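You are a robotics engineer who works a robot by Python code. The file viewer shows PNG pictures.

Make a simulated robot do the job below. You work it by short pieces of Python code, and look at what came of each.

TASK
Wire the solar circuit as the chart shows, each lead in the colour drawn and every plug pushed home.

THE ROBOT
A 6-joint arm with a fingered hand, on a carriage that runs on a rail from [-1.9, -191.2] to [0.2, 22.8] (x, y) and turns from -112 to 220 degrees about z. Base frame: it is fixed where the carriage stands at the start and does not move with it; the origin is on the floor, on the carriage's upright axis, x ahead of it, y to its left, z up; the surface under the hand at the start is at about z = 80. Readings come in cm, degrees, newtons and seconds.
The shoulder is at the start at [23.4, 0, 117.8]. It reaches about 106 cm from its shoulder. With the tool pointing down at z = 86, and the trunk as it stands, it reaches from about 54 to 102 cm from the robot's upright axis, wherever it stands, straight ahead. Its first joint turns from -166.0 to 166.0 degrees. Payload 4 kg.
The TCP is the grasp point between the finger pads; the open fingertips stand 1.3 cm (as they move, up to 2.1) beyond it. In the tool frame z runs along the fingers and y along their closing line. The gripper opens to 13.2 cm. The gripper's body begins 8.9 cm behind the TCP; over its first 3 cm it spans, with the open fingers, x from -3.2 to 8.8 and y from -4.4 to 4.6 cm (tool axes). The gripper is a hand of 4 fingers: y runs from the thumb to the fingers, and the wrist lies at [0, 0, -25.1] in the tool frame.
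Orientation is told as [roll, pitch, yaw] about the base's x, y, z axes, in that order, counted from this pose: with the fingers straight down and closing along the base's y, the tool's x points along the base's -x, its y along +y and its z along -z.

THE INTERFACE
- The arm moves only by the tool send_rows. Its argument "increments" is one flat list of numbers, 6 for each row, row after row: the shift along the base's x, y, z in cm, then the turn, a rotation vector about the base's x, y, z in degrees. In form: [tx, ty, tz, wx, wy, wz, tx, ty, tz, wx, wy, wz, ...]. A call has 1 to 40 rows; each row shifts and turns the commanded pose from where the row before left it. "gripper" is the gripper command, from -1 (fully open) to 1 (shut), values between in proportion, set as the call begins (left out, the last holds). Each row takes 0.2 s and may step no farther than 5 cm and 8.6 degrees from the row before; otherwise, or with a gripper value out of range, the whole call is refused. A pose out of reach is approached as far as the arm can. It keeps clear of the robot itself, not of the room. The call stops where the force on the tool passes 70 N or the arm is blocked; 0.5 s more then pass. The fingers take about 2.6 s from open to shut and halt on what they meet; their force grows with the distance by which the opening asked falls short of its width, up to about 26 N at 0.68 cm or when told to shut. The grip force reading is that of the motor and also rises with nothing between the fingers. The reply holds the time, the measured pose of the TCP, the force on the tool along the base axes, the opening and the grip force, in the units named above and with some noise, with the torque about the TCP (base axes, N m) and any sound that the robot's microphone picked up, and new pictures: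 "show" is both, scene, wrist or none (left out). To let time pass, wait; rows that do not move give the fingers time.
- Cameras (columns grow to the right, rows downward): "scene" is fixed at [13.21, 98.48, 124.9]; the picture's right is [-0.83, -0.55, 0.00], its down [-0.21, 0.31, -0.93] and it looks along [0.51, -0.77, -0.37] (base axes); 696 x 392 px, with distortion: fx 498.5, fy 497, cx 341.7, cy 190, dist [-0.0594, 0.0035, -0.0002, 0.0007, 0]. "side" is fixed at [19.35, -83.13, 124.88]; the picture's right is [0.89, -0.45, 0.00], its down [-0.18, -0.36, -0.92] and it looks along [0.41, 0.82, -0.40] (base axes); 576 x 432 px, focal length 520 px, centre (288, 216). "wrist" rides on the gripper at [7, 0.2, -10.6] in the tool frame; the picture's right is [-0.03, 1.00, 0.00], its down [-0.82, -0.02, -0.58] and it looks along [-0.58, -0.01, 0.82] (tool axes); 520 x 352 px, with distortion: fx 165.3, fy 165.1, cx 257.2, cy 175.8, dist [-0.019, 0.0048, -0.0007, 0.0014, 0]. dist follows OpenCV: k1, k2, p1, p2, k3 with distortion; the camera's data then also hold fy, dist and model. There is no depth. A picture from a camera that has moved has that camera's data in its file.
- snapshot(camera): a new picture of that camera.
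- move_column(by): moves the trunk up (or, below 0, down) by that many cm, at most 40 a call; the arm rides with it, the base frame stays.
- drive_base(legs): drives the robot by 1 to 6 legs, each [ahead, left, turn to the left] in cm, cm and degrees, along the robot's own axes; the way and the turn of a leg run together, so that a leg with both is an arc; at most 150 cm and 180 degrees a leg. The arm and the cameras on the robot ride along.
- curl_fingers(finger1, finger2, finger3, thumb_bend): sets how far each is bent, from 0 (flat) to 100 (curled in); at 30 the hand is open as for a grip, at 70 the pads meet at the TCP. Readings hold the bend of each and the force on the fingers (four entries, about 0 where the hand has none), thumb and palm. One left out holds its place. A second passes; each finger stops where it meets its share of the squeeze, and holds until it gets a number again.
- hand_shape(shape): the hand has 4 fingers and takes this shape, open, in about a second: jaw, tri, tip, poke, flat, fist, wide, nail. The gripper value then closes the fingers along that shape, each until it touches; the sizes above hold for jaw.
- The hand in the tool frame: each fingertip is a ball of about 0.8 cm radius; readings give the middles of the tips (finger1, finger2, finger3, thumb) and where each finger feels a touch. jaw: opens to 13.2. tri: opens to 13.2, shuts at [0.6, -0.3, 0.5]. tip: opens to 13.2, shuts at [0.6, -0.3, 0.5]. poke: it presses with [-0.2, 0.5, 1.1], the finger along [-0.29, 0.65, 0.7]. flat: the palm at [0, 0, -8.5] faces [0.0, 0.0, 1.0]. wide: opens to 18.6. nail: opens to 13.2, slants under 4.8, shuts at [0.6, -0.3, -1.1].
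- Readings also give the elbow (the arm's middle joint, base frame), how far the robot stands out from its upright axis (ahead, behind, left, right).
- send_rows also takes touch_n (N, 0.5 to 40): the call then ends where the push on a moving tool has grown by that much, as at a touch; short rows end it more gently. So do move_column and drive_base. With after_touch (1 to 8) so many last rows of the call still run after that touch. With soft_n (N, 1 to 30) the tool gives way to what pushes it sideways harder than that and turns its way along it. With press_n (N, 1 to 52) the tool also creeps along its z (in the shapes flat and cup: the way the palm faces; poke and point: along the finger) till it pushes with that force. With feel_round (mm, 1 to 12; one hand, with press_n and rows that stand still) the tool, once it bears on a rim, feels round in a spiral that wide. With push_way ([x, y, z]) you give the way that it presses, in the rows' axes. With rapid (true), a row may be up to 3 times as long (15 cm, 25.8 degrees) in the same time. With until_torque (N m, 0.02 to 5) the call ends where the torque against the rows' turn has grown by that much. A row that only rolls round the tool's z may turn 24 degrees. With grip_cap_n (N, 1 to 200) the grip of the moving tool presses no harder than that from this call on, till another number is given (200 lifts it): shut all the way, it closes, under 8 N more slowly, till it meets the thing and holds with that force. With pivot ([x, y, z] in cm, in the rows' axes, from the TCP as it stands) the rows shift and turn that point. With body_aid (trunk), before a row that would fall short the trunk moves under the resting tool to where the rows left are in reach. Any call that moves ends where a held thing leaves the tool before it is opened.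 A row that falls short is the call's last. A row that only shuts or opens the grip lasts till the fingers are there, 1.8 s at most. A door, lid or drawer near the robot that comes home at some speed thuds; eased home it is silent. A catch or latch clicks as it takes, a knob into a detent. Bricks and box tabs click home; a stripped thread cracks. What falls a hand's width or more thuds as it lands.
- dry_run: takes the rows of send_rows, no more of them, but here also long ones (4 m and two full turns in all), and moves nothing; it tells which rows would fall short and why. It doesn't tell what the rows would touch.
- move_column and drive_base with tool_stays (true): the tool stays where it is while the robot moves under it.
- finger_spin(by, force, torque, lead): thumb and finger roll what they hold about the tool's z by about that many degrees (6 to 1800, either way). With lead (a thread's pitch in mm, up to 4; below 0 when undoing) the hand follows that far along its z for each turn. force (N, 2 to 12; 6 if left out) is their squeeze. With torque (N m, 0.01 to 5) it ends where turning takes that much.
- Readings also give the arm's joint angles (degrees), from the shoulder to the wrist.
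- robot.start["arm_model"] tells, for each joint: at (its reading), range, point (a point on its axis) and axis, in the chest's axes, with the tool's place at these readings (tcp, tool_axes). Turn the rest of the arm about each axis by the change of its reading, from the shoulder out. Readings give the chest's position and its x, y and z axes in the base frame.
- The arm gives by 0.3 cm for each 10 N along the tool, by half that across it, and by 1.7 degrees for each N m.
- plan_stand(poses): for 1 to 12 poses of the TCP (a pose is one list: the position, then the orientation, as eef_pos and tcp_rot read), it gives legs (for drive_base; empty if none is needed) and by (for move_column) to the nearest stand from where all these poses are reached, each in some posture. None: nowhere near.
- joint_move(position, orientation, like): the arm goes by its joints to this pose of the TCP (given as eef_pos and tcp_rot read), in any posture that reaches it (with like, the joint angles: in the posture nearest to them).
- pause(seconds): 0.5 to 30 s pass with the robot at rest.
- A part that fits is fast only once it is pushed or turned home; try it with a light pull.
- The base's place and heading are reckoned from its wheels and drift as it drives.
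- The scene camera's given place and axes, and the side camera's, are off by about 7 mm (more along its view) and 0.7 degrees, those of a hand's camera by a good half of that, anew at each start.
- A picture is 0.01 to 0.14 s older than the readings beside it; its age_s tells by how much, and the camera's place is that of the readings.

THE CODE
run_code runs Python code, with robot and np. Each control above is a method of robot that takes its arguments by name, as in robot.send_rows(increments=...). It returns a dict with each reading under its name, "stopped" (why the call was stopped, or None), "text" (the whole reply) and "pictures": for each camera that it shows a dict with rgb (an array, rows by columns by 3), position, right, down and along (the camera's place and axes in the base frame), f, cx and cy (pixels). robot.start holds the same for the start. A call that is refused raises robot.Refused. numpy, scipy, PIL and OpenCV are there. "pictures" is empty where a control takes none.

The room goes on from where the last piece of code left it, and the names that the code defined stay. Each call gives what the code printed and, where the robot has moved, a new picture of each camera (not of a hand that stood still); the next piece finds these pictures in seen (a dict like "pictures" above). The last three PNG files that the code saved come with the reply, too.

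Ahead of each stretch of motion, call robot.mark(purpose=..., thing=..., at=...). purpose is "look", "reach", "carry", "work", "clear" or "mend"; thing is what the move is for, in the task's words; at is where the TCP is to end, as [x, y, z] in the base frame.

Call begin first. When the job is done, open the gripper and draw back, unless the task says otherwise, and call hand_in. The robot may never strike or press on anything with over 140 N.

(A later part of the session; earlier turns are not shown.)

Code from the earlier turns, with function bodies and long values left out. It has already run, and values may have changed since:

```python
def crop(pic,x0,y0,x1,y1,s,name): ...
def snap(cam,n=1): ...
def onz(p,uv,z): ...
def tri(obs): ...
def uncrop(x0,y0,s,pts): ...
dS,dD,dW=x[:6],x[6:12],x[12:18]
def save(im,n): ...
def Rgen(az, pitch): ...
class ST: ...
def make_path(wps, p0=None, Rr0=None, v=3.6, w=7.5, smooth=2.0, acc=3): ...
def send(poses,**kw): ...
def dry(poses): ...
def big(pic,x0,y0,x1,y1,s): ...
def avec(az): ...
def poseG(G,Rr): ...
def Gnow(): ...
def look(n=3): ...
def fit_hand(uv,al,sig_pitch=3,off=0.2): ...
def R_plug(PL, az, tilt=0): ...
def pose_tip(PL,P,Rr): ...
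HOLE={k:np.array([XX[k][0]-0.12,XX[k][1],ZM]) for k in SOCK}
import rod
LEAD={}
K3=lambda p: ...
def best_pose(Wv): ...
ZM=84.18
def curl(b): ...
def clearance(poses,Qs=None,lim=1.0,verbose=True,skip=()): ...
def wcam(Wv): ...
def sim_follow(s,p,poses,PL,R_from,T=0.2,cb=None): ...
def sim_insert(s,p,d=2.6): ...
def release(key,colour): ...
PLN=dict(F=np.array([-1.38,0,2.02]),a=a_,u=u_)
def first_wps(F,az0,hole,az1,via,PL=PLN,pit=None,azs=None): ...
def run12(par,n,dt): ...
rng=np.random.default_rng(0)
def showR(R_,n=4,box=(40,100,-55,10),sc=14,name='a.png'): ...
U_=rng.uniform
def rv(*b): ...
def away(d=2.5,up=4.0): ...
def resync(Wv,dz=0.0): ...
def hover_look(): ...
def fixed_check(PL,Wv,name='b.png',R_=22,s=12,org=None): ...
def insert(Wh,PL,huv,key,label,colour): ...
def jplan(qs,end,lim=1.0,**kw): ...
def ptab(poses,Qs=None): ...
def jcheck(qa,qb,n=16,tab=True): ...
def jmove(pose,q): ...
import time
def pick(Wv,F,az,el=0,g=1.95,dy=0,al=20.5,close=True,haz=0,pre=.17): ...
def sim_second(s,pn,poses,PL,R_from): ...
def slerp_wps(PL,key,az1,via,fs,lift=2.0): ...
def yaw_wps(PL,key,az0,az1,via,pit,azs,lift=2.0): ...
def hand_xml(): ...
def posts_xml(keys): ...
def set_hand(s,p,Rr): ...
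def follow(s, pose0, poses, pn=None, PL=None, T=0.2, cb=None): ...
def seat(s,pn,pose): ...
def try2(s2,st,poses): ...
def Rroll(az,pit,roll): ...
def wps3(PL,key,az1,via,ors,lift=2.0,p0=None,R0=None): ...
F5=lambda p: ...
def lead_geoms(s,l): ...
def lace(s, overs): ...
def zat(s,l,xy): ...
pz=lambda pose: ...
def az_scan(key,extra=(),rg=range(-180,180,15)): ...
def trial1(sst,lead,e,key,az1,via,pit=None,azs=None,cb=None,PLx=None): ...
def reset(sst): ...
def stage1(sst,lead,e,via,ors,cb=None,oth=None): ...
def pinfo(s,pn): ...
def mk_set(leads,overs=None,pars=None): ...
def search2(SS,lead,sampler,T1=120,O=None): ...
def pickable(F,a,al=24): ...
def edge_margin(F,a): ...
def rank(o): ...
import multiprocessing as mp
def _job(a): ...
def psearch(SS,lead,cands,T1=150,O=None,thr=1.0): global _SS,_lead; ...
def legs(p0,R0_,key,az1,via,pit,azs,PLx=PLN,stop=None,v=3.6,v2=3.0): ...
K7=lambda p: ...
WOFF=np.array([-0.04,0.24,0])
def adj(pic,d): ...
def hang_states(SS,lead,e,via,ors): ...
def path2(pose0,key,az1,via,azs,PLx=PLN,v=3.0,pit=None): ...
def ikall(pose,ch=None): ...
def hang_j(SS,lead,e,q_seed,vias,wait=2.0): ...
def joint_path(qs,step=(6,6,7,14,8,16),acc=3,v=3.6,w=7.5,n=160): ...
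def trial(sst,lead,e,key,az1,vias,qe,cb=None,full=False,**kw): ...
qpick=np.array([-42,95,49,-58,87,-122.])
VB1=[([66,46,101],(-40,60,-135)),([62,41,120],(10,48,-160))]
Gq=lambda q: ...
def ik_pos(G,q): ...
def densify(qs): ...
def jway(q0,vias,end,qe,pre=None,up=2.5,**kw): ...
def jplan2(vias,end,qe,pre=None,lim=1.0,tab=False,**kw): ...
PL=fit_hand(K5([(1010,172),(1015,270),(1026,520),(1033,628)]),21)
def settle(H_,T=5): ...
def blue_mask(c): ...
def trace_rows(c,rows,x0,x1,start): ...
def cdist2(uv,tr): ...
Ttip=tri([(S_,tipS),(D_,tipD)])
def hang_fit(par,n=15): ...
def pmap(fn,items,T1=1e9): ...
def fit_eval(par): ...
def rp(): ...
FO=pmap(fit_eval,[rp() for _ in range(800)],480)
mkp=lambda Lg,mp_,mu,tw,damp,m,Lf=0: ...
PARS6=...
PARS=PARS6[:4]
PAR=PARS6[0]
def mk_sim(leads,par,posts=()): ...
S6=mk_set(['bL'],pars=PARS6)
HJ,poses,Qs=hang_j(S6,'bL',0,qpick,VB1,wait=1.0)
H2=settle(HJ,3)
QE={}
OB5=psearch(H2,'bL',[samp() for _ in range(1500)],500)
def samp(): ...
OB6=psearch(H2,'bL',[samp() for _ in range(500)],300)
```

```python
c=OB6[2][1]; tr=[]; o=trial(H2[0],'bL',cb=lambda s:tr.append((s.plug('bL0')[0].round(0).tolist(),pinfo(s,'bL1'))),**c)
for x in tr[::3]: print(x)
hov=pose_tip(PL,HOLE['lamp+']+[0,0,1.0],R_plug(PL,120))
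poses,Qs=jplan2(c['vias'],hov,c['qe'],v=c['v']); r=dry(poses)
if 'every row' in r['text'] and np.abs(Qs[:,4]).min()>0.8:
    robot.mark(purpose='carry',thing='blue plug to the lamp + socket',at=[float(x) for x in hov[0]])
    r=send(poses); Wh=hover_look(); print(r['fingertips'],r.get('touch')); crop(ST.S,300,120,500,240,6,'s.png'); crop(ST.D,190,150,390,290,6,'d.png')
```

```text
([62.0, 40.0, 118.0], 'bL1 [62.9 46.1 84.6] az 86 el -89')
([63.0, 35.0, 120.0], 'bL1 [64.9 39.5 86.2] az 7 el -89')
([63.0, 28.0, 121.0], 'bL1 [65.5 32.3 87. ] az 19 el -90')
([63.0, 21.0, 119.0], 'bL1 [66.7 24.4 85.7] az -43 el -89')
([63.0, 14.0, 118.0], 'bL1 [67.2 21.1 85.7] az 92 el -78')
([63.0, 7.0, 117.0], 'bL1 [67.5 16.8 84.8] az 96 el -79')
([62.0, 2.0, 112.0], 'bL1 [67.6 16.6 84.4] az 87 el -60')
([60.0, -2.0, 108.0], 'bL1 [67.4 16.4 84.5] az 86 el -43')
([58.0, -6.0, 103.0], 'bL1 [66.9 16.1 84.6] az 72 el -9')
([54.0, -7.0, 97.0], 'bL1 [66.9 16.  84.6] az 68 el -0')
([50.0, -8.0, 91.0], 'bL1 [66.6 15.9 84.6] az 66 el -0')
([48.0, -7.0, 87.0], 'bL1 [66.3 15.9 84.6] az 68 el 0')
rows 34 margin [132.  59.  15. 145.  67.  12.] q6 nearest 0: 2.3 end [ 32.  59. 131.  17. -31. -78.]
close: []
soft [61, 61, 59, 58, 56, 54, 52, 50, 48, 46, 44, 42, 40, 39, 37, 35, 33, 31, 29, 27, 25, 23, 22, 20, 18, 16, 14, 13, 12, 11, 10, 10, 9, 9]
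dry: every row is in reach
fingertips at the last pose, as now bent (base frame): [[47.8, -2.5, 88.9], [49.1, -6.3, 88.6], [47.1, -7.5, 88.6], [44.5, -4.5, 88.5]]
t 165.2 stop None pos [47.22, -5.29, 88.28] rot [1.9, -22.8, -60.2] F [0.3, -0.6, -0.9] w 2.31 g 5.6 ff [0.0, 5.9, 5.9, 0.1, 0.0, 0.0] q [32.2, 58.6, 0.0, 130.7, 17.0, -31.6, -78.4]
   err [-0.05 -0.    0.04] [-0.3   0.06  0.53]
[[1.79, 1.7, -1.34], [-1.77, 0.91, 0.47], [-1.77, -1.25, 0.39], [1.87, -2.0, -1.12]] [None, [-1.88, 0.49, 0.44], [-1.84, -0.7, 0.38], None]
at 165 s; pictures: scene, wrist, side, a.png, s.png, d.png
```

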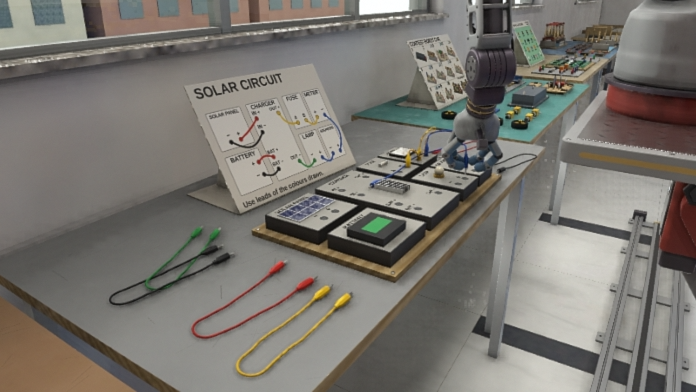

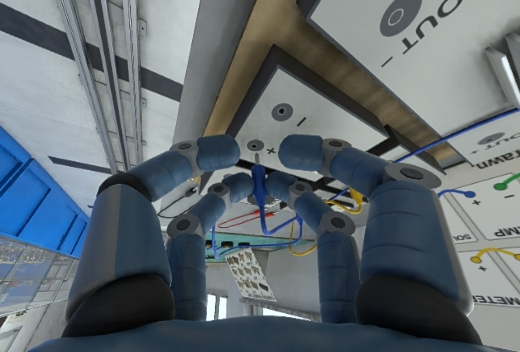

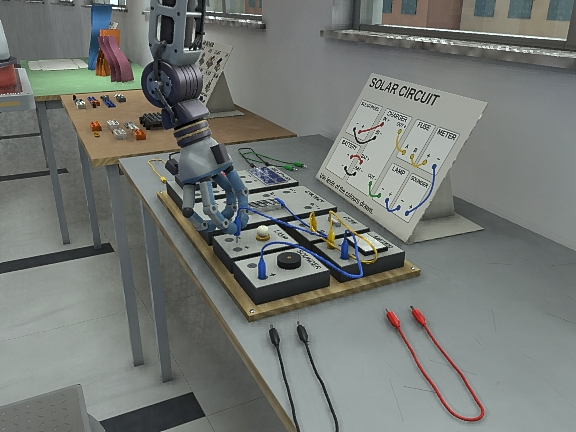

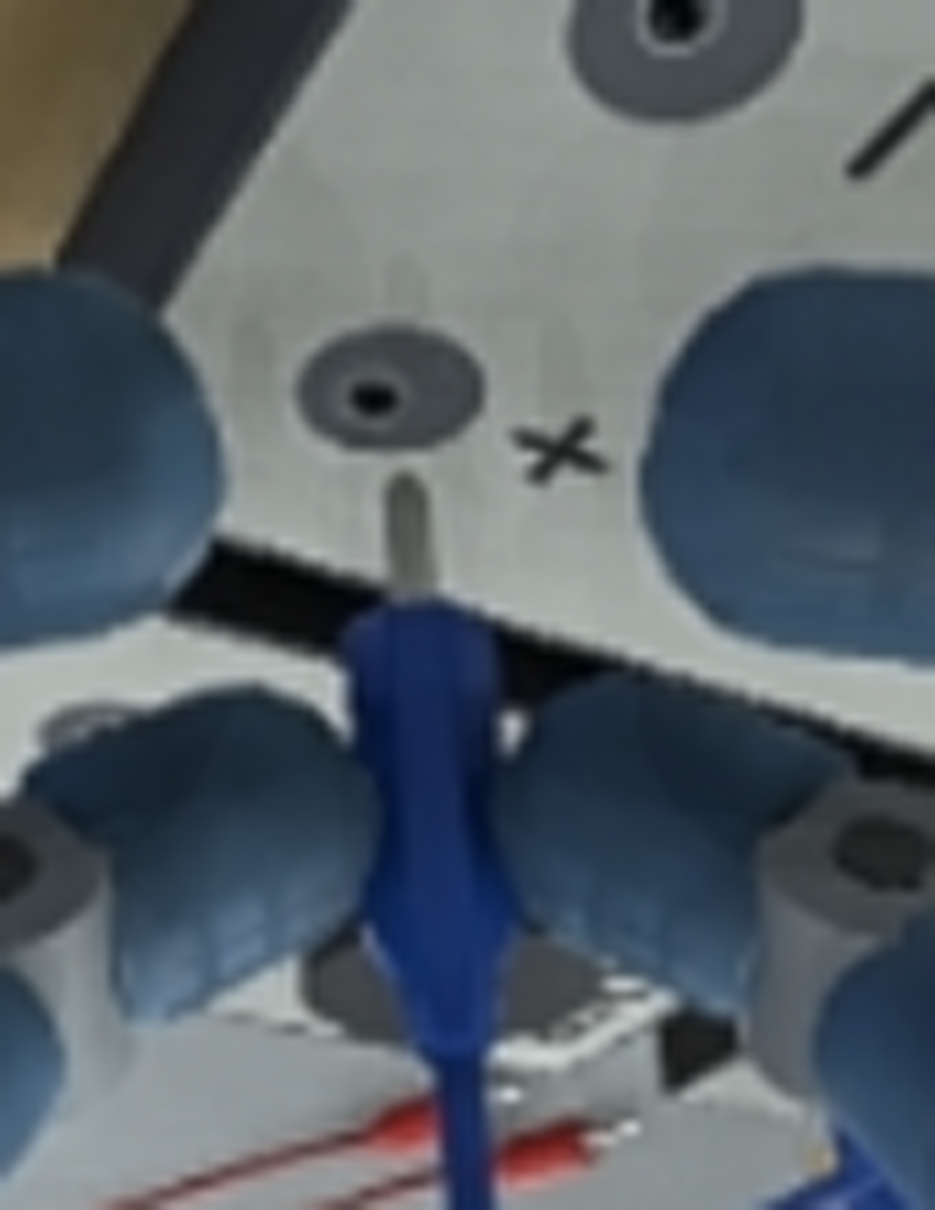

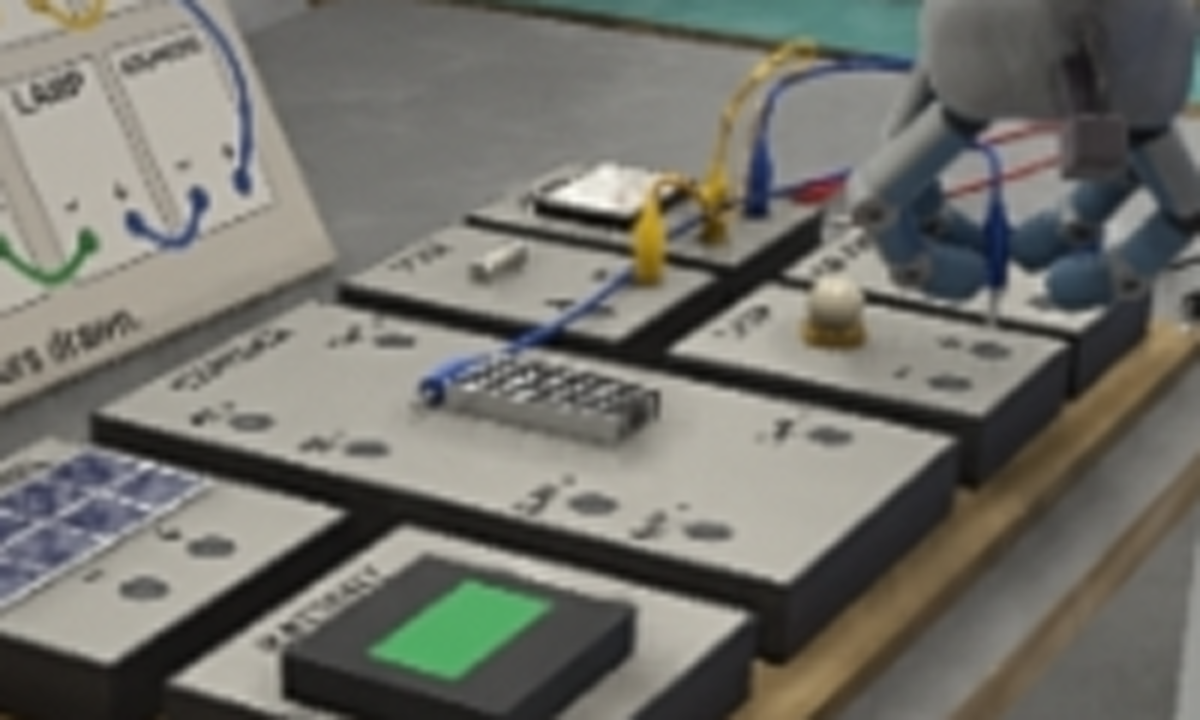

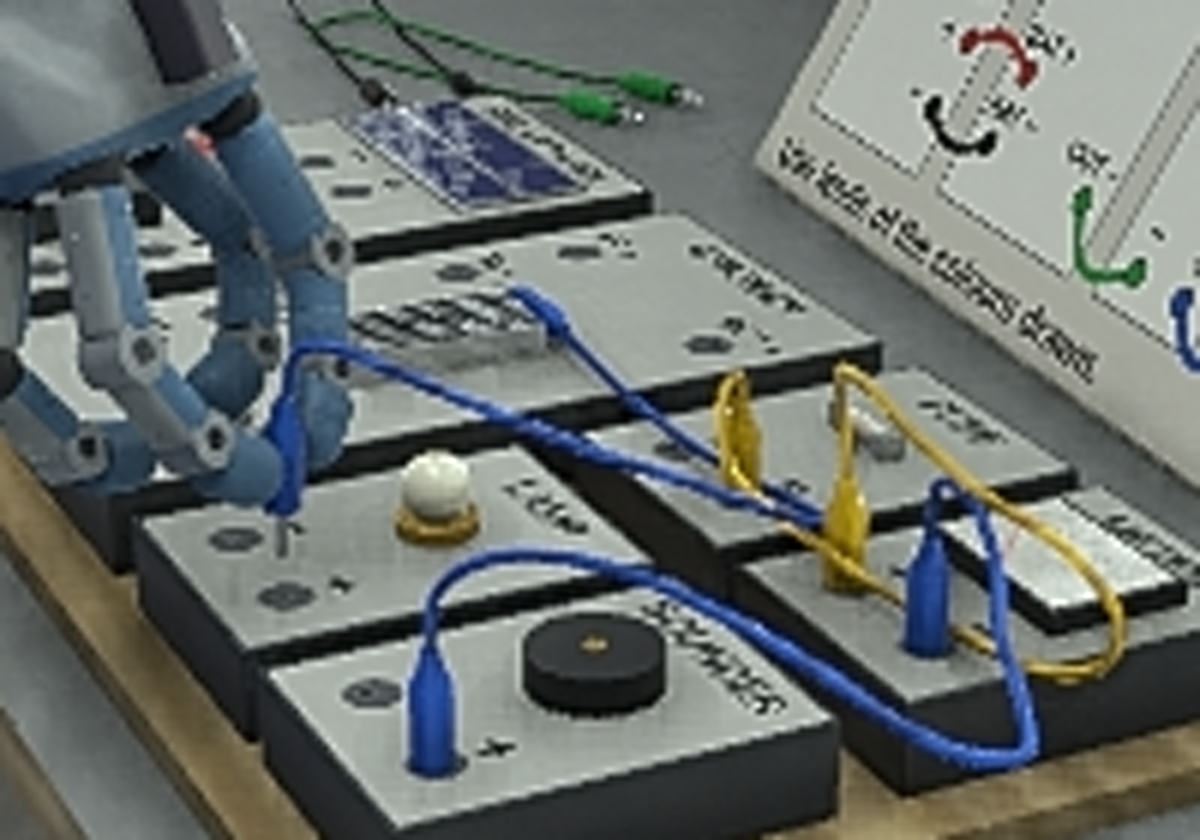

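```python
S_=adj(snap('scene',4),dS); D_=adj(snap('side',4),dD)
save(np.hstack([big(S_,358,168,398,198,16),big(D_,262,188,302,218,16)]),'a.png'); crop(Wh,440,80,520,170,10,'b.png')
```

```text
at 165 s; pictures: a.png, b.png
```

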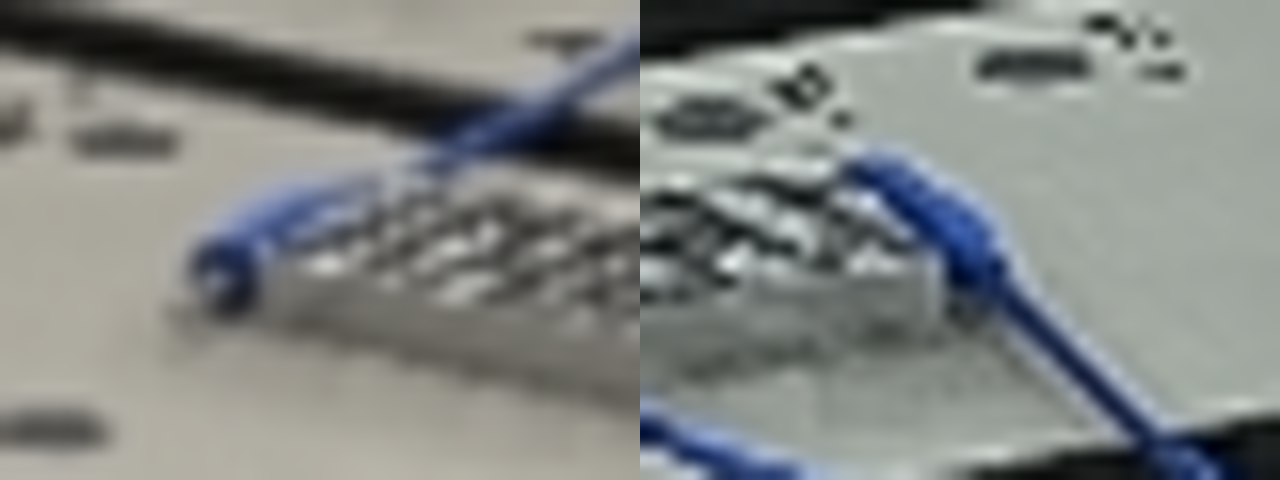

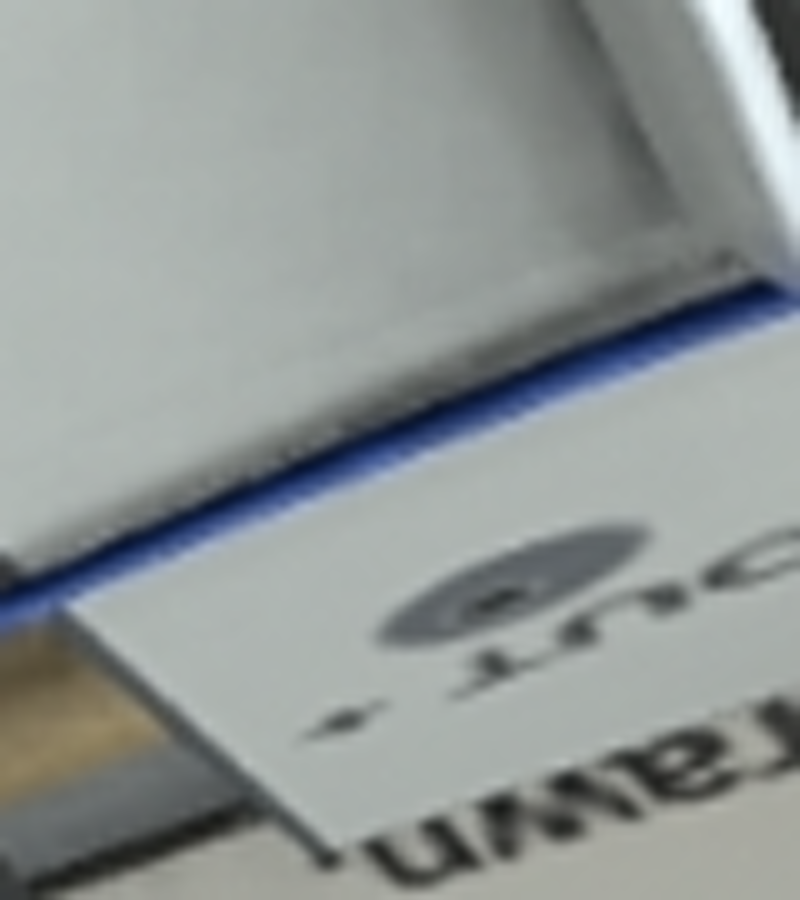

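```python
uS=lambda p: uncrop(358,168,16,p); uD=lambda p: uncrop(262,188,16,np.array(p)-[640,0])
Fp=tri([(S_,uS((222,275))),(D_,uD((868,178)))]); Bp=tri([(S_,uS((385,185))),(D_,uD((1003,287)))]); print(Fp,Bp)
print(onz(S_,uS((222,275)),84.73),onz(D_,uD((1003,287)),84.73),onz(D_,uD((868,178)),84.73),onz(S_,uS((175,318)),84.73))
cw=wcam(Wh); print([onz(cw,uncrop(440,80,10,p),z)[0].round(1) for p,z in (((780,300),84.7),((400,440),84.45),((0,615),84.4))])
print([onz(cw,uncrop(440,80,10,p),z)[0].round(1) for p,z in (((690,215),84.18),((570,0),84.18))])
```

```text
(array([63.41,  9.56, 84.93]), [array([-0.14, -0.21]), array([-0.15,  0.22])]) (array([63.23,  5.27, 84.95]), [array([-0.22, -0.32]), array([-0.24,  0.35])])
[[63.58  9.2  84.73]] [[63.6   5.9  84.73]] [[63.72 10.13 84.73]] [[63.32 10.94 84.73]]
[array([63.5,  5.7, 84.7]), array([63.4,  3.9, 84.4]), array([63.2,  1.4, 84.4])]
[array([62.6,  5.7, 84.2]), array([59.2,  5.6, 84.2])]
at 165 s; pictures: none, as the robot has not moved
```

```python
PL=fit_hand(K3([(406,471),(420,600),(np.nan,np.nan),(455,1050)]),23)
ok=insert(Wh,PL,K3((373,399)),'lamp+','lamp +','blue'); print(ok)
```

```text
F [-1.21 -0.28  2.08] pitch 25.5 yaw -3.5 g 1.78 tip [-0.53 -0.37  3.52] res [ 0.29 -0.05 -0.31  0.33  0.09 -0.28 -0.18  0.83]
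hole [47.85 -7.35 84.16] tip [47.96 -7.02 85.19] d [-0.11 -0.33 -1.02] axis [-0.05  0.03 -1.  ] zoff 0.02
t 167.0 stop None pos [47.05, -5.52, 86.6] rot [4.1, -25.2, -61.2] F [-0.4, -0.9, 1.3] w 2.31 g 6.1 ff [0.0, 6.2, 6.3, 0.0, 0.0, 0.1] q [33.1, 62.0, 0.0, 130.9, 12.9, -37.9, -74.7]
   err [0.04 0.02 0.02] [0.01 0.09 0.41]
depth 0.53
t 168.1 stop None pos [47.03, -5.47, 85.98] rot [4.1, -25.3, -61.2] F [-0.6, -0.4, 5.7] w 2.31 g 7.2 ff [0.1, 6.6, 7.3, 0.0, 0.0, 0.0] q [33.0, 63.2, 0.0, 130.4, 12.8, -38.8, -74.4]
   err [0.02 0.07 0.15] [-0.08  0.04  0.41]
   mean [0.01, -1.04, 5.76] tip [47.88 -7.27 83.01] [None, [-1.88, 0.46, 0.27], [-1.81, -0.63, 0.4], None] [[-1.77, 0.91, 0.47], [-1.79, -1.16, 0.29]] [] []
depth 1.15 [0.1, 6.6, 7.3, 0.0, 0.0, 0.0]
curl 64.5 bend [70.0, 64.0, 64.0, 52.0] ff [0.0, 0.0, 0.0, 0.1, 0.1, 0.0] F [0.1, -0.22, 1.42] [[1.79, 1.7, -1.34], [-1.85, 1.76, 0.54], [-1.91, -1.76, 0.51], [1.87, -2.0, -1.12]] None None
t 170.4 stop None pos [46.93, -5.65, 87.54] rot [0.1, -21.9, -59.5] F [0.0, -0.1, -0.3] w 2.27 g 0.1 ff [0.0, 0.0, 0.0, 0.0, 0.0, 0.0] q [32.2, 59.4, 0.0, 129.5, 20.0, -30.1, -81.7]
   err [ 0.01  0.1  -0.06] [ 0.13 -0.03  0.4 ]
curl 71 bend [70.0, 69.0, 69.0, 50.0] ff [0.1, 8.6, 8.4, 0.0, 0.0, 0.0] F [-0.24, -0.15, 1.14] [[1.79, 1.7, -1.34], [-1.72, 1.07, 0.64], [-1.85, -0.86, 0.62], [1.87, -2.0, -1.12]] [None, [-1.79, 0.42, 0.78], [-1.73, -0.35, 0.77], None] None
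   HEARD snap
t 173.0 stop None pos [47.06, -5.7, 86.79] rot [0.1, -22.6, -59.6] F [-1.5, 0.5, 15.0] w 2.33 g 12.7 ff [0.1, 12.5, 13.1, 0.1, 0.0, 0.1] q [32.0, 60.9, 0.0, 128.8, 19.8, -31.6, -81.2]
   err [0.14 0.05 0.59] [-0.47 -0.38  0.3 ]
   mean [-0.41, 0.82, 15.27] tip [47.67 -7.47 83.74] [None, [-1.76, 0.38, 0.65], [-1.74, -0.65, 0.58], None] [[-1.8, 0.88, 0.36], [-1.78, -0.99, 0.42]] ['heard'] []
HEARD ['snap']
True
at 173 s; pictures: scene, wrist, side, a.png
```

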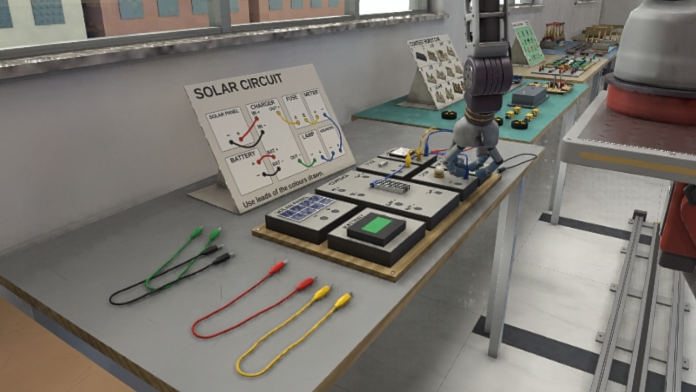

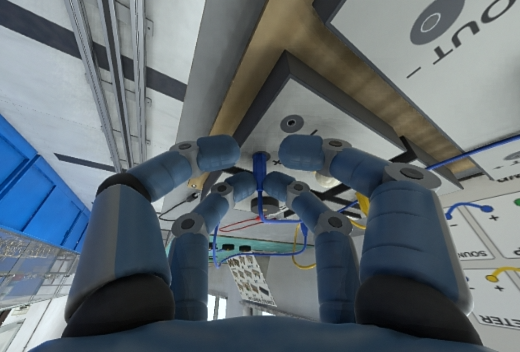

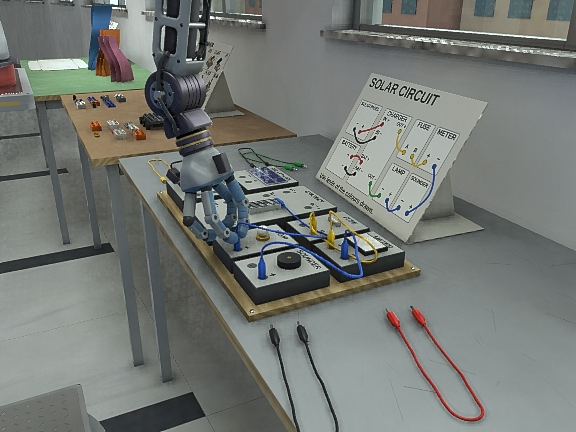

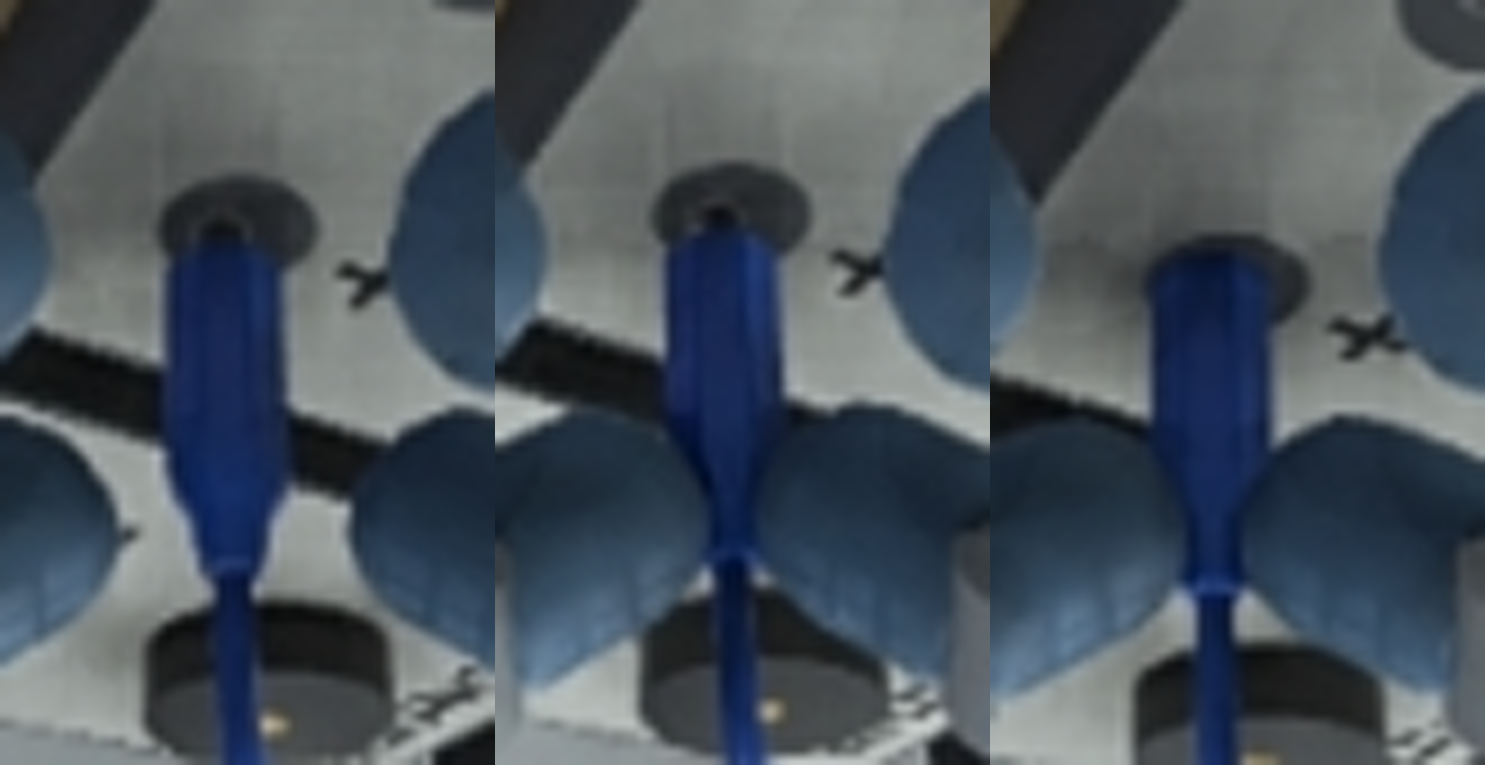

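```python
Wr=release('lamp+','blue')
for F_ in ((67,12),(68,12),(69,11),(69,13),(68,14)):
    print(F_,[(a,pickable(np.r_[F_,84.73],avec(a))[2]) for a in (45,60,75,90)])
Rp=Rgen(90,97); hp=poseG([63.5,10.5,84.93+3.0],Rp); print(ikall(hp),ST.q)
qe=ikall(hp)[1]
a_=away(2.0,4.0)
poses,Qs=jplan2([],hp,qe,pre=a_,up=3.0,tab=True); r=dry(poses); clearance([poseG([63.5,10.35,84.93],Rp)],lim=1)
```

```text
t 173.9 stop None pos [46.95, -5.78, 87.26] rot [0.1, -21.9, -59.7] F [-0.6, -0.1, -0.1] w 2.3 g 3.4 ff [0.0, 3.7, 4.0, 0.0, 0.0, 0.0] q [32.3, 59.9, 0.0, 129.2, 19.8, -30.3, -81.6]
   err [ 0.03 -0.03 -0.04] [ 0.13 -0.03  0.2 ]
curl 64 bend [70.0, 64.0, 64.0, 50.0] ff [0.0, 0.0, 0.0, 0.0, 0.0, 0.1] F [-0.18, -0.08, -0.02] [[1.79, 1.7, -1.34], [-1.77, 1.88, 0.5], [-1.79, -1.86, 0.63], [1.87, -2.0, -1.12]] None None
(67, 12) [(45, (1.29, 'box9')), (60, (0.33, 'box9')), (75, (-0.25, 'box9')), (90, (0.2, 'box9'))]
(68, 12) [(45, (1.29, 'box9')), (60, (0.33, 'box9')), (75, (0.24, 'box9')), (90, (0.97, 'box9'))]
(69, 11) [(45, (0.68, 'box9')), (60, (0.41, 'box9')), (75, (0.78, 'box9')), (90, (1.74, 'box9'))]
(69, 13) [(45, (1.67, 'box9')), (60, (0.82, 'box9')), (75, (0.78, 'box9')), (90, (1.63, 'box9'))]
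(68, 14) [(45, (1.49, 'box9')), (60, (1.32, 'box9')), (75, (0.62, 'box9')), (90, (0.97, 'box9'))]
[array([  6.97,  60.01, 104.18, -25.28,  16.46,  17.35]), array([   6.97,   60.01,  104.18,  154.72,  -16.46, -162.65])] [ 32.3  59.9 129.2  19.8 -30.3 -81.6]
rows 13 margin [132.  58.  14.   9.  85.   9.] q6 nearest 0: 16.5 end [   7.   60.  104.  155.  -16. -163.]
close: [(('tip', 'plug lamp+'), (0.71, 0))]
soft [9, 11, 13, 14, 16, 18, 20, 22, 24, 25, 27, 28, 28]
0 [47.66 -6.9  88.59] [120. 112.] roll -0 [ 31.  58. 131.  21. -30. -82.]
1 [47.48 -5.75 90.65] [120. 112.] roll -1 [ 30.  55. 133.  24. -30. -83.]
2 [48.86 -3.95 91.44] [120. 113.] roll -4 [ 24.  54. 132.  38. -28. -91.]
3 [50.53 -2.31 91.41] [119. 114.] roll -7 [  19.   55.  129.   52.  -27. -100.]
4 [52.2  -0.66 91.36] [117. 114.] roll -9 [  15.   55.  126.   65.  -26. -109.]
5 [53.86  1.   91.3 ] [114. 114.] roll -10 [  12.   55.  123.   79.  -25. -117.]
6 [55.53  2.68 91.22] [110. 112.] roll -9 [   9.   56.  119.   93.  -24. -126.]
7 [57.19  4.36 91.15] [106. 110.] roll -8 [   8.   56.  116.  107.  -23. -134.]
8 [58.86  6.05 91.06] [102. 107.] roll -6 [   7.   56.  113.  121.  -21. -143.]
9 [60.55  7.75 90.98] [ 98. 104.] roll -4 [   7.   56.  110.  135.  -20. -151.]
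10 [62.31  9.46 90.73] [ 93. 100.] roll -2 [   7.   56.  107.  148.  -19. -160.]
11 [63.36 10.36 89.11] [90. 97.] roll -0 [   7.   59.  105.  155.  -17. -163.]
12 [63.5  10.5  87.93] [90. 97.] roll 0 [   7.   60.  104.  155.  -16. -163.]
dry: every row is in reach
fingertips at the last pose, as now bent (base frame): [[65.3, 14.3, 89.3], [65.4, 10.5, 87.9], [61.8, 10.5, 87.8], [61.5, 14.3, 89.1]]
close: [(('tip', 'box3'), (0.03, 0)), (('dist', 'box3'), (0.08, 0)), (('dist', 'box9'), (0.42, 0)), (('tip', 'box9'), (0.55, 0))]
at 175 s; pictures: scene, wrist, side, a.png
```

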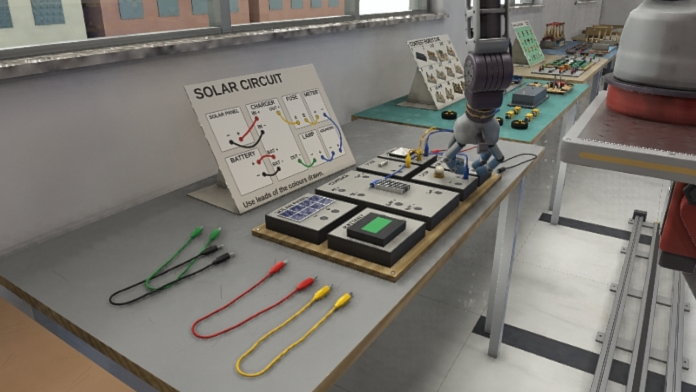

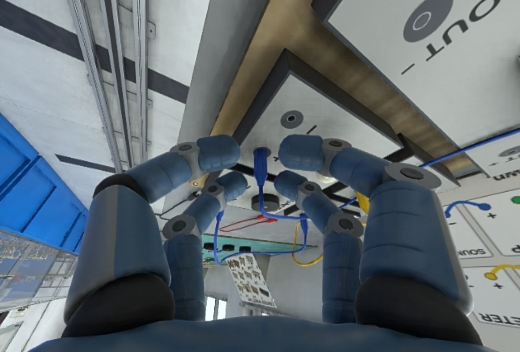

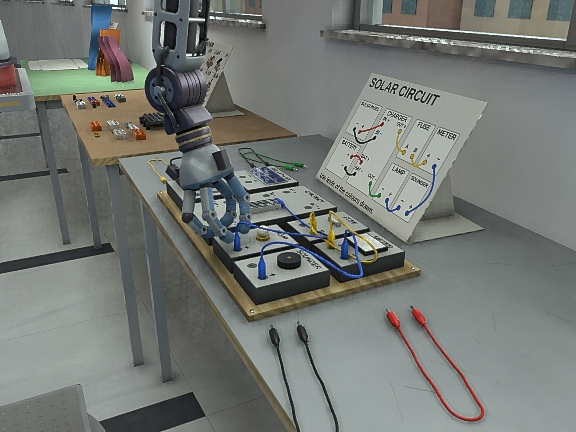

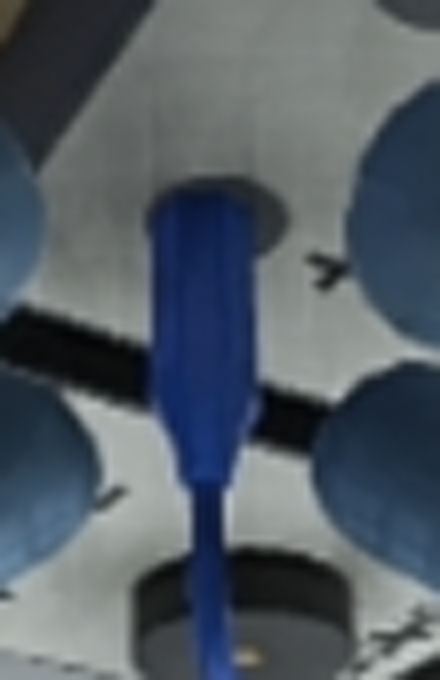

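```python
rod.BOXES[:]=[((b[0][0]+WOFF[0],b[0][1]+WOFF[0]),(b[1][0]+WOFF[1],b[1][1]+WOFF[1]),b[2]) for b in rod.BOXES]; rod.BOXES[9]=((55.95,62.8),(5.75,9.4),(84,85.2))
def go(poses,Qs,purpose,thing):
    r=dry(poses)
    if 'every row' not in r['text']: print('NOT SENT'); return None
    robot.mark(purpose=purpose,thing=thing,at=[float(x) for x in poses[-1][0]]); return send(poses)
qe=ikall(hp)[0]
poses,Qs=jplan2([],hp,qe,pre=a_,up=2.5)
r=go(poses,Qs,'mend','free plug of the blue lead, lying against the heatsink')
if r: Wv=look(); crop(Wv,215,110,305,210,10,'a.png')
```

```text
rows 11 margin [132.  58.  14. 139.  85.  90.] q6 nearest 0: 1.1 end [  7.  60. 104. -25.  16.  17.]
close: [(('tip', 'plug lamp+'), (0.65, 0)), (('dist', 'plug lamp+'), (0.98, 0))]
soft [9, 11, 13, 15, 17, 20, 23, 25, 27, 28, 28]
dry: every row is in reach
fingertips at the last pose, as now bent (base frame): [[65.3, 14.3, 89.3], [65.4, 10.5, 88.0], [61.8, 10.5, 87.9], [61.5, 14.3, 89.1]]
t 177.8 stop None pos [63.56, 12.25, 88.09] rot [0.2, -6.9, -89.5] F [0.1, -0.1, 0.3] w 2.3 g 0.0 ff [0.0, 0.1, 0.0, 0.1, 0.0, 0.0] q [7.2, 60.1, 0.0, 104.2, -25.2, 16.1, 16.6]
   err [ 0.06 -0.1  -0.12] [ 0.1  -0.2   0.52]
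at 178 s; pictures: scene, wrist, side, a.png
```

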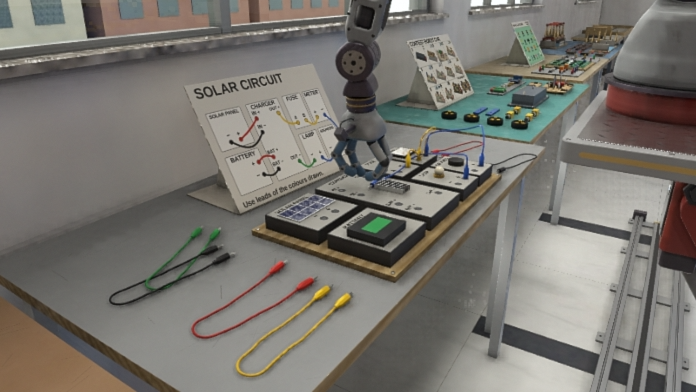

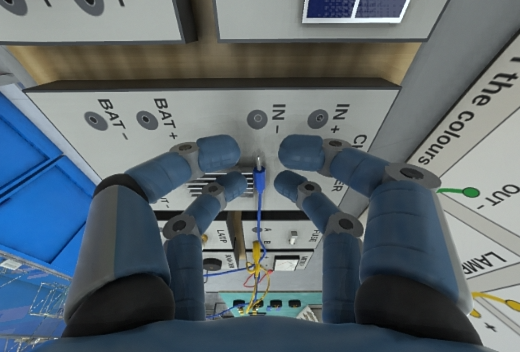

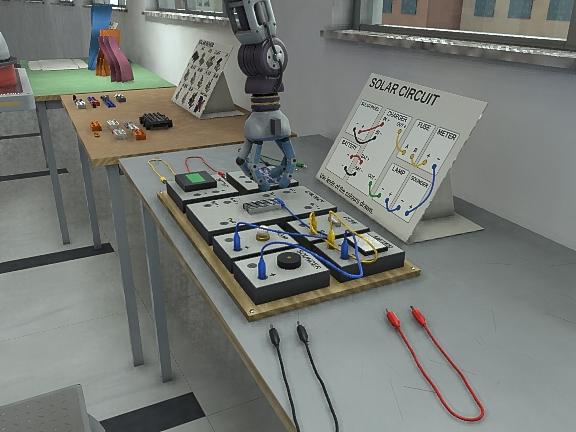

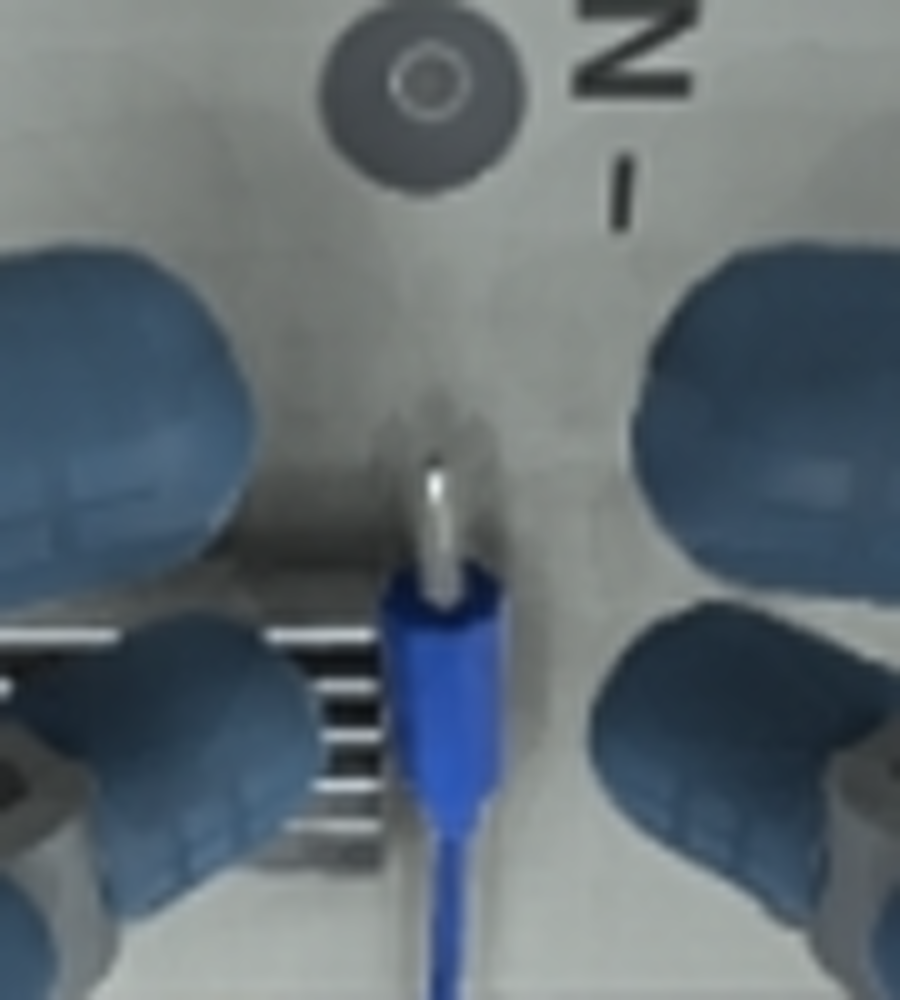

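```python
K8=lambda p: uncrop(215,110,10,p); cw=wcam(Wv)
Tp=onz(cw,K8((436,458)),84.73)[0]; Fp=onz(cw,K8((443,597)),84.73)[0]; Bp=onz(cw,K8((452,835)),84.9)[0]
print(Tp,Fp,Bp,'sink top',onz(cw,K8((330,630)),85.2)[0],onz(cw,K8((380,636)),85.2)[0],'base',onz(cw,K8((330,565)),84.18)[0],'in-',onz(cw,K8((422,96)),ZM)[0],HOLE['in-'])
print(Gnow(),best_pose(Wv)[0]-ST.cp)
```

```text
[63.39 11.12 84.73] [63.44  9.46 84.73] [63.51  6.16 84.9 ] sink top [62.35  9.46 85.2 ] [62.83  9.38 85.2 ] base [62.31  9.44 84.18] in- [63.31 14.29 84.18] [63.25 14.23 84.18]
[63.58 10.4  87.81] [ 0.1   0.03 -0.04]
at 178 s; pictures: none, as the robot has not moved
```

```python
def touch_down(p,Rg,pre=.12,tn=3.5):
    ps=make_path([(p+[0,0,.4],Rg)],v=1.0,w=3,acc=2)+[(p+[0,0,.4-.15*k],Rg) for k in range(1,7)]; ps+=[(ps[-1][0]-[0,0,pre],Rg)]*3
    r=send(ps,touch_n=tn,after_touch=3); ST.cR=Rg; tt=r.get('touch') or [None]*4; print('G',Gnow(),'mean',r.get('mean force'),tt); return r,tt
off=ST.cp-best_pose(Wv)[0]; p=poseG([63.42,10.52,84.98],ST.cR)[0]+off
robot.mark(purpose='mend',thing='pin of the blue plug lying against the heatsink',at=[float(x) for x in p])
r,tt=touch_down(p,ST.cR,pre=.05); Wa=look(2); ims=[big(Wa,225,125,305,215,9)]
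if Gnow()[2]<85.2: curl(73); Wa=look(2); ims.append(big(Wa,225,125,305,215,9))
save(np.hstack(ims),'a.png'); resync(Wa,-.08)
```

```text
t 181.1 stop None pos [63.32, 12.4, 85.44] rot [0.2, -6.9, -89.4] F [0.8, -0.2, 1.6] w 2.29 g 0.4 ff [0.1, 0.0, 1.2, 0.0, 0.0, 0.0] q [7.3, 63.4, 0.0, 102.8, -28.5, 14.3, 19.9]
   err [-0.    0.07  0.7 ] [ 0.1  -0.2   0.62]
G [63.34 10.55 85.16] mean [-0.04, 0.43, 1.57] [None, None, [-1.36, -1.65, 1.35], None]
curl 73 bend [70.0, 72.0, 71.0, 52.0] ff [0.1, 4.1, 3.0, 0.0, 0.0, 0.1] F [0.61, 0.27, 0.81] [[1.79, 1.7, -1.34], [-1.77, 0.3, 0.23], [-1.82, -0.8, 0.46], [1.87, -2.0, -1.12]] [None, [-2.26, 0.0, 0.84], [-1.85, -0.3, 0.61], None] None
at 183 s; pictures: scene, wrist, side, a.png
```

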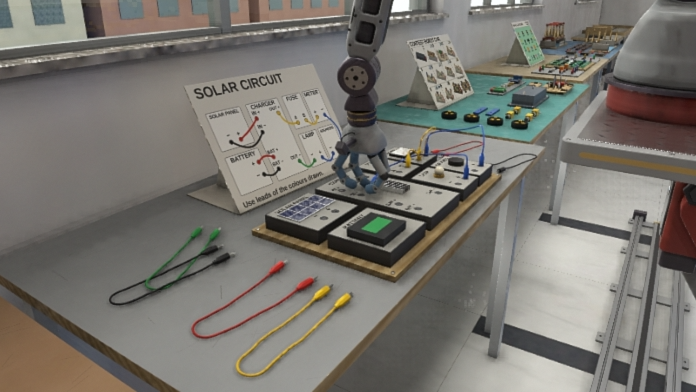

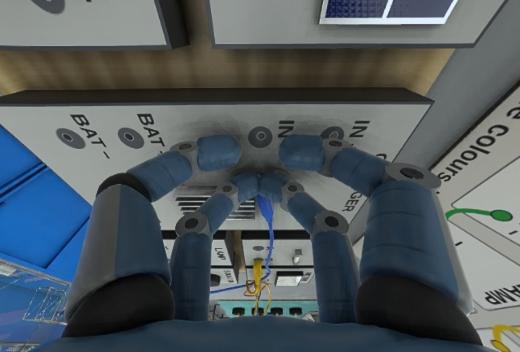

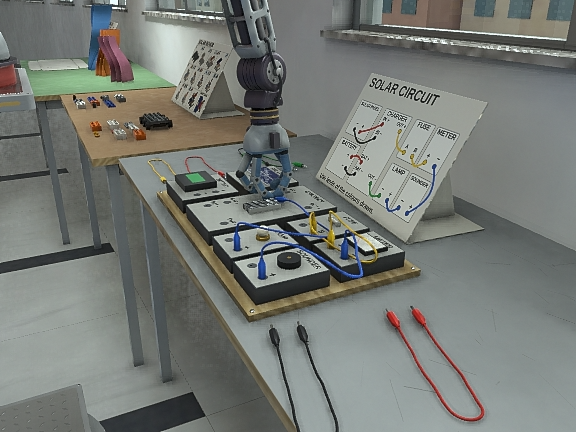

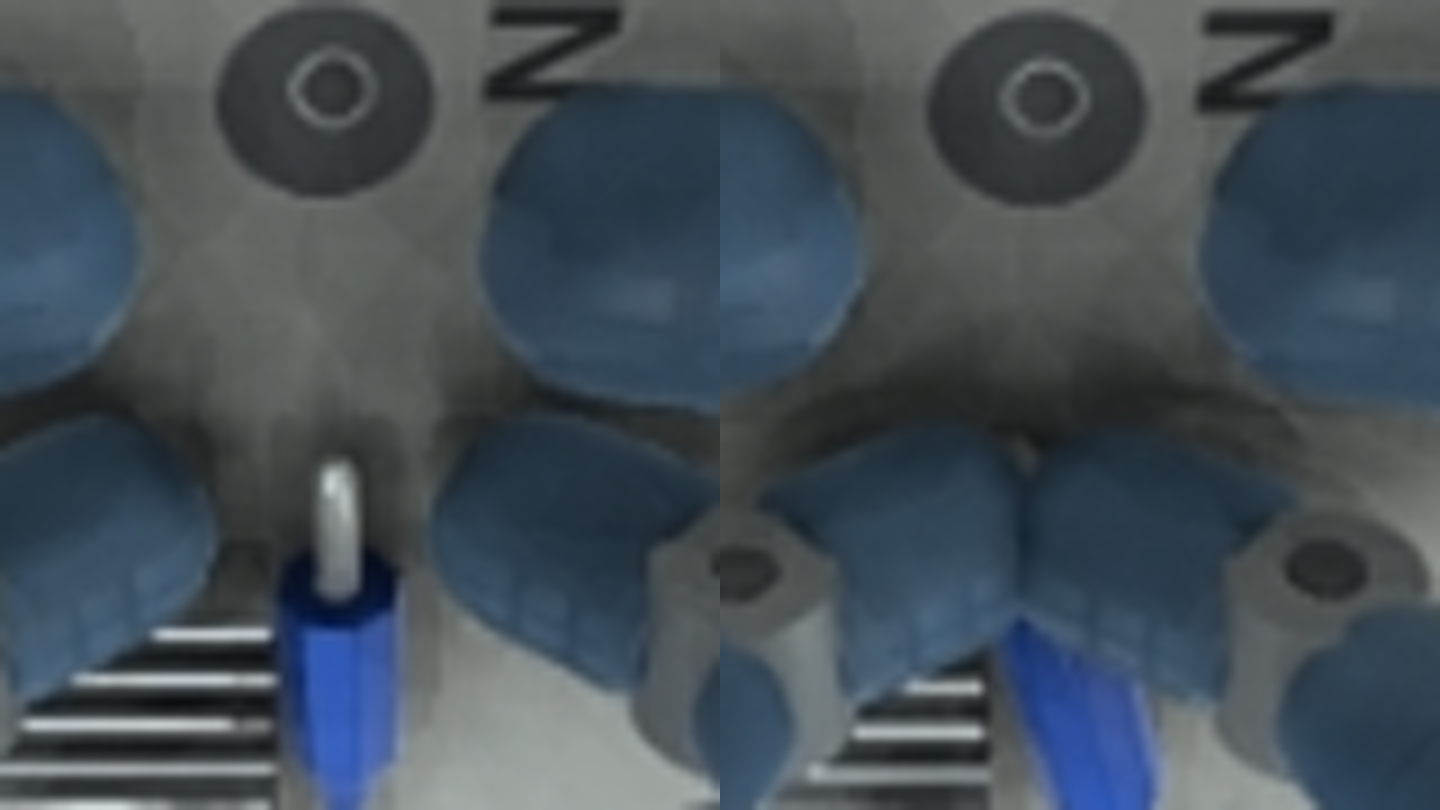

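```python
tgt=(ST.cp+[4.6,3.0,-0.02],ST.cR)
robot.mark(purpose='mend',thing='blue plug, slid clear of the heatsink',at=[float(x) for x in tgt[0]])
r=send(make_path([tgt],v=1.0,acc=2)); print(r.get('touch'),r['fingertips']); Wa=look(2); crop(Wa,215,130,315,260,8,'a.png')
```

```text
t 183.6 stop stopped in row 3: the held thing left the tool; the commanded pose is now the measured one pos [64.12, 12.9, 85.63] rot [0.2, -6.8, -89.3] F [-0.2, 0.5, -0.1] w 2.3 g 0.1 ff [0.0, 0.0, 0.1, 0.0, 0.1, 0.0] q [6.6, 63.6, 0.0, 101.7, -26.7, 15.2, 18.8]
   err [-3.94 -2.56  0.29] [ 0.2  -0.2   0.72]
None [[1.79, 1.7, -1.34], [-1.87, 0.45, 0.18], [-1.88, -0.53, 0.26], [1.87, -2.0, -1.12]]
at 184 s; pictures: scene, wrist, side, a.png
```

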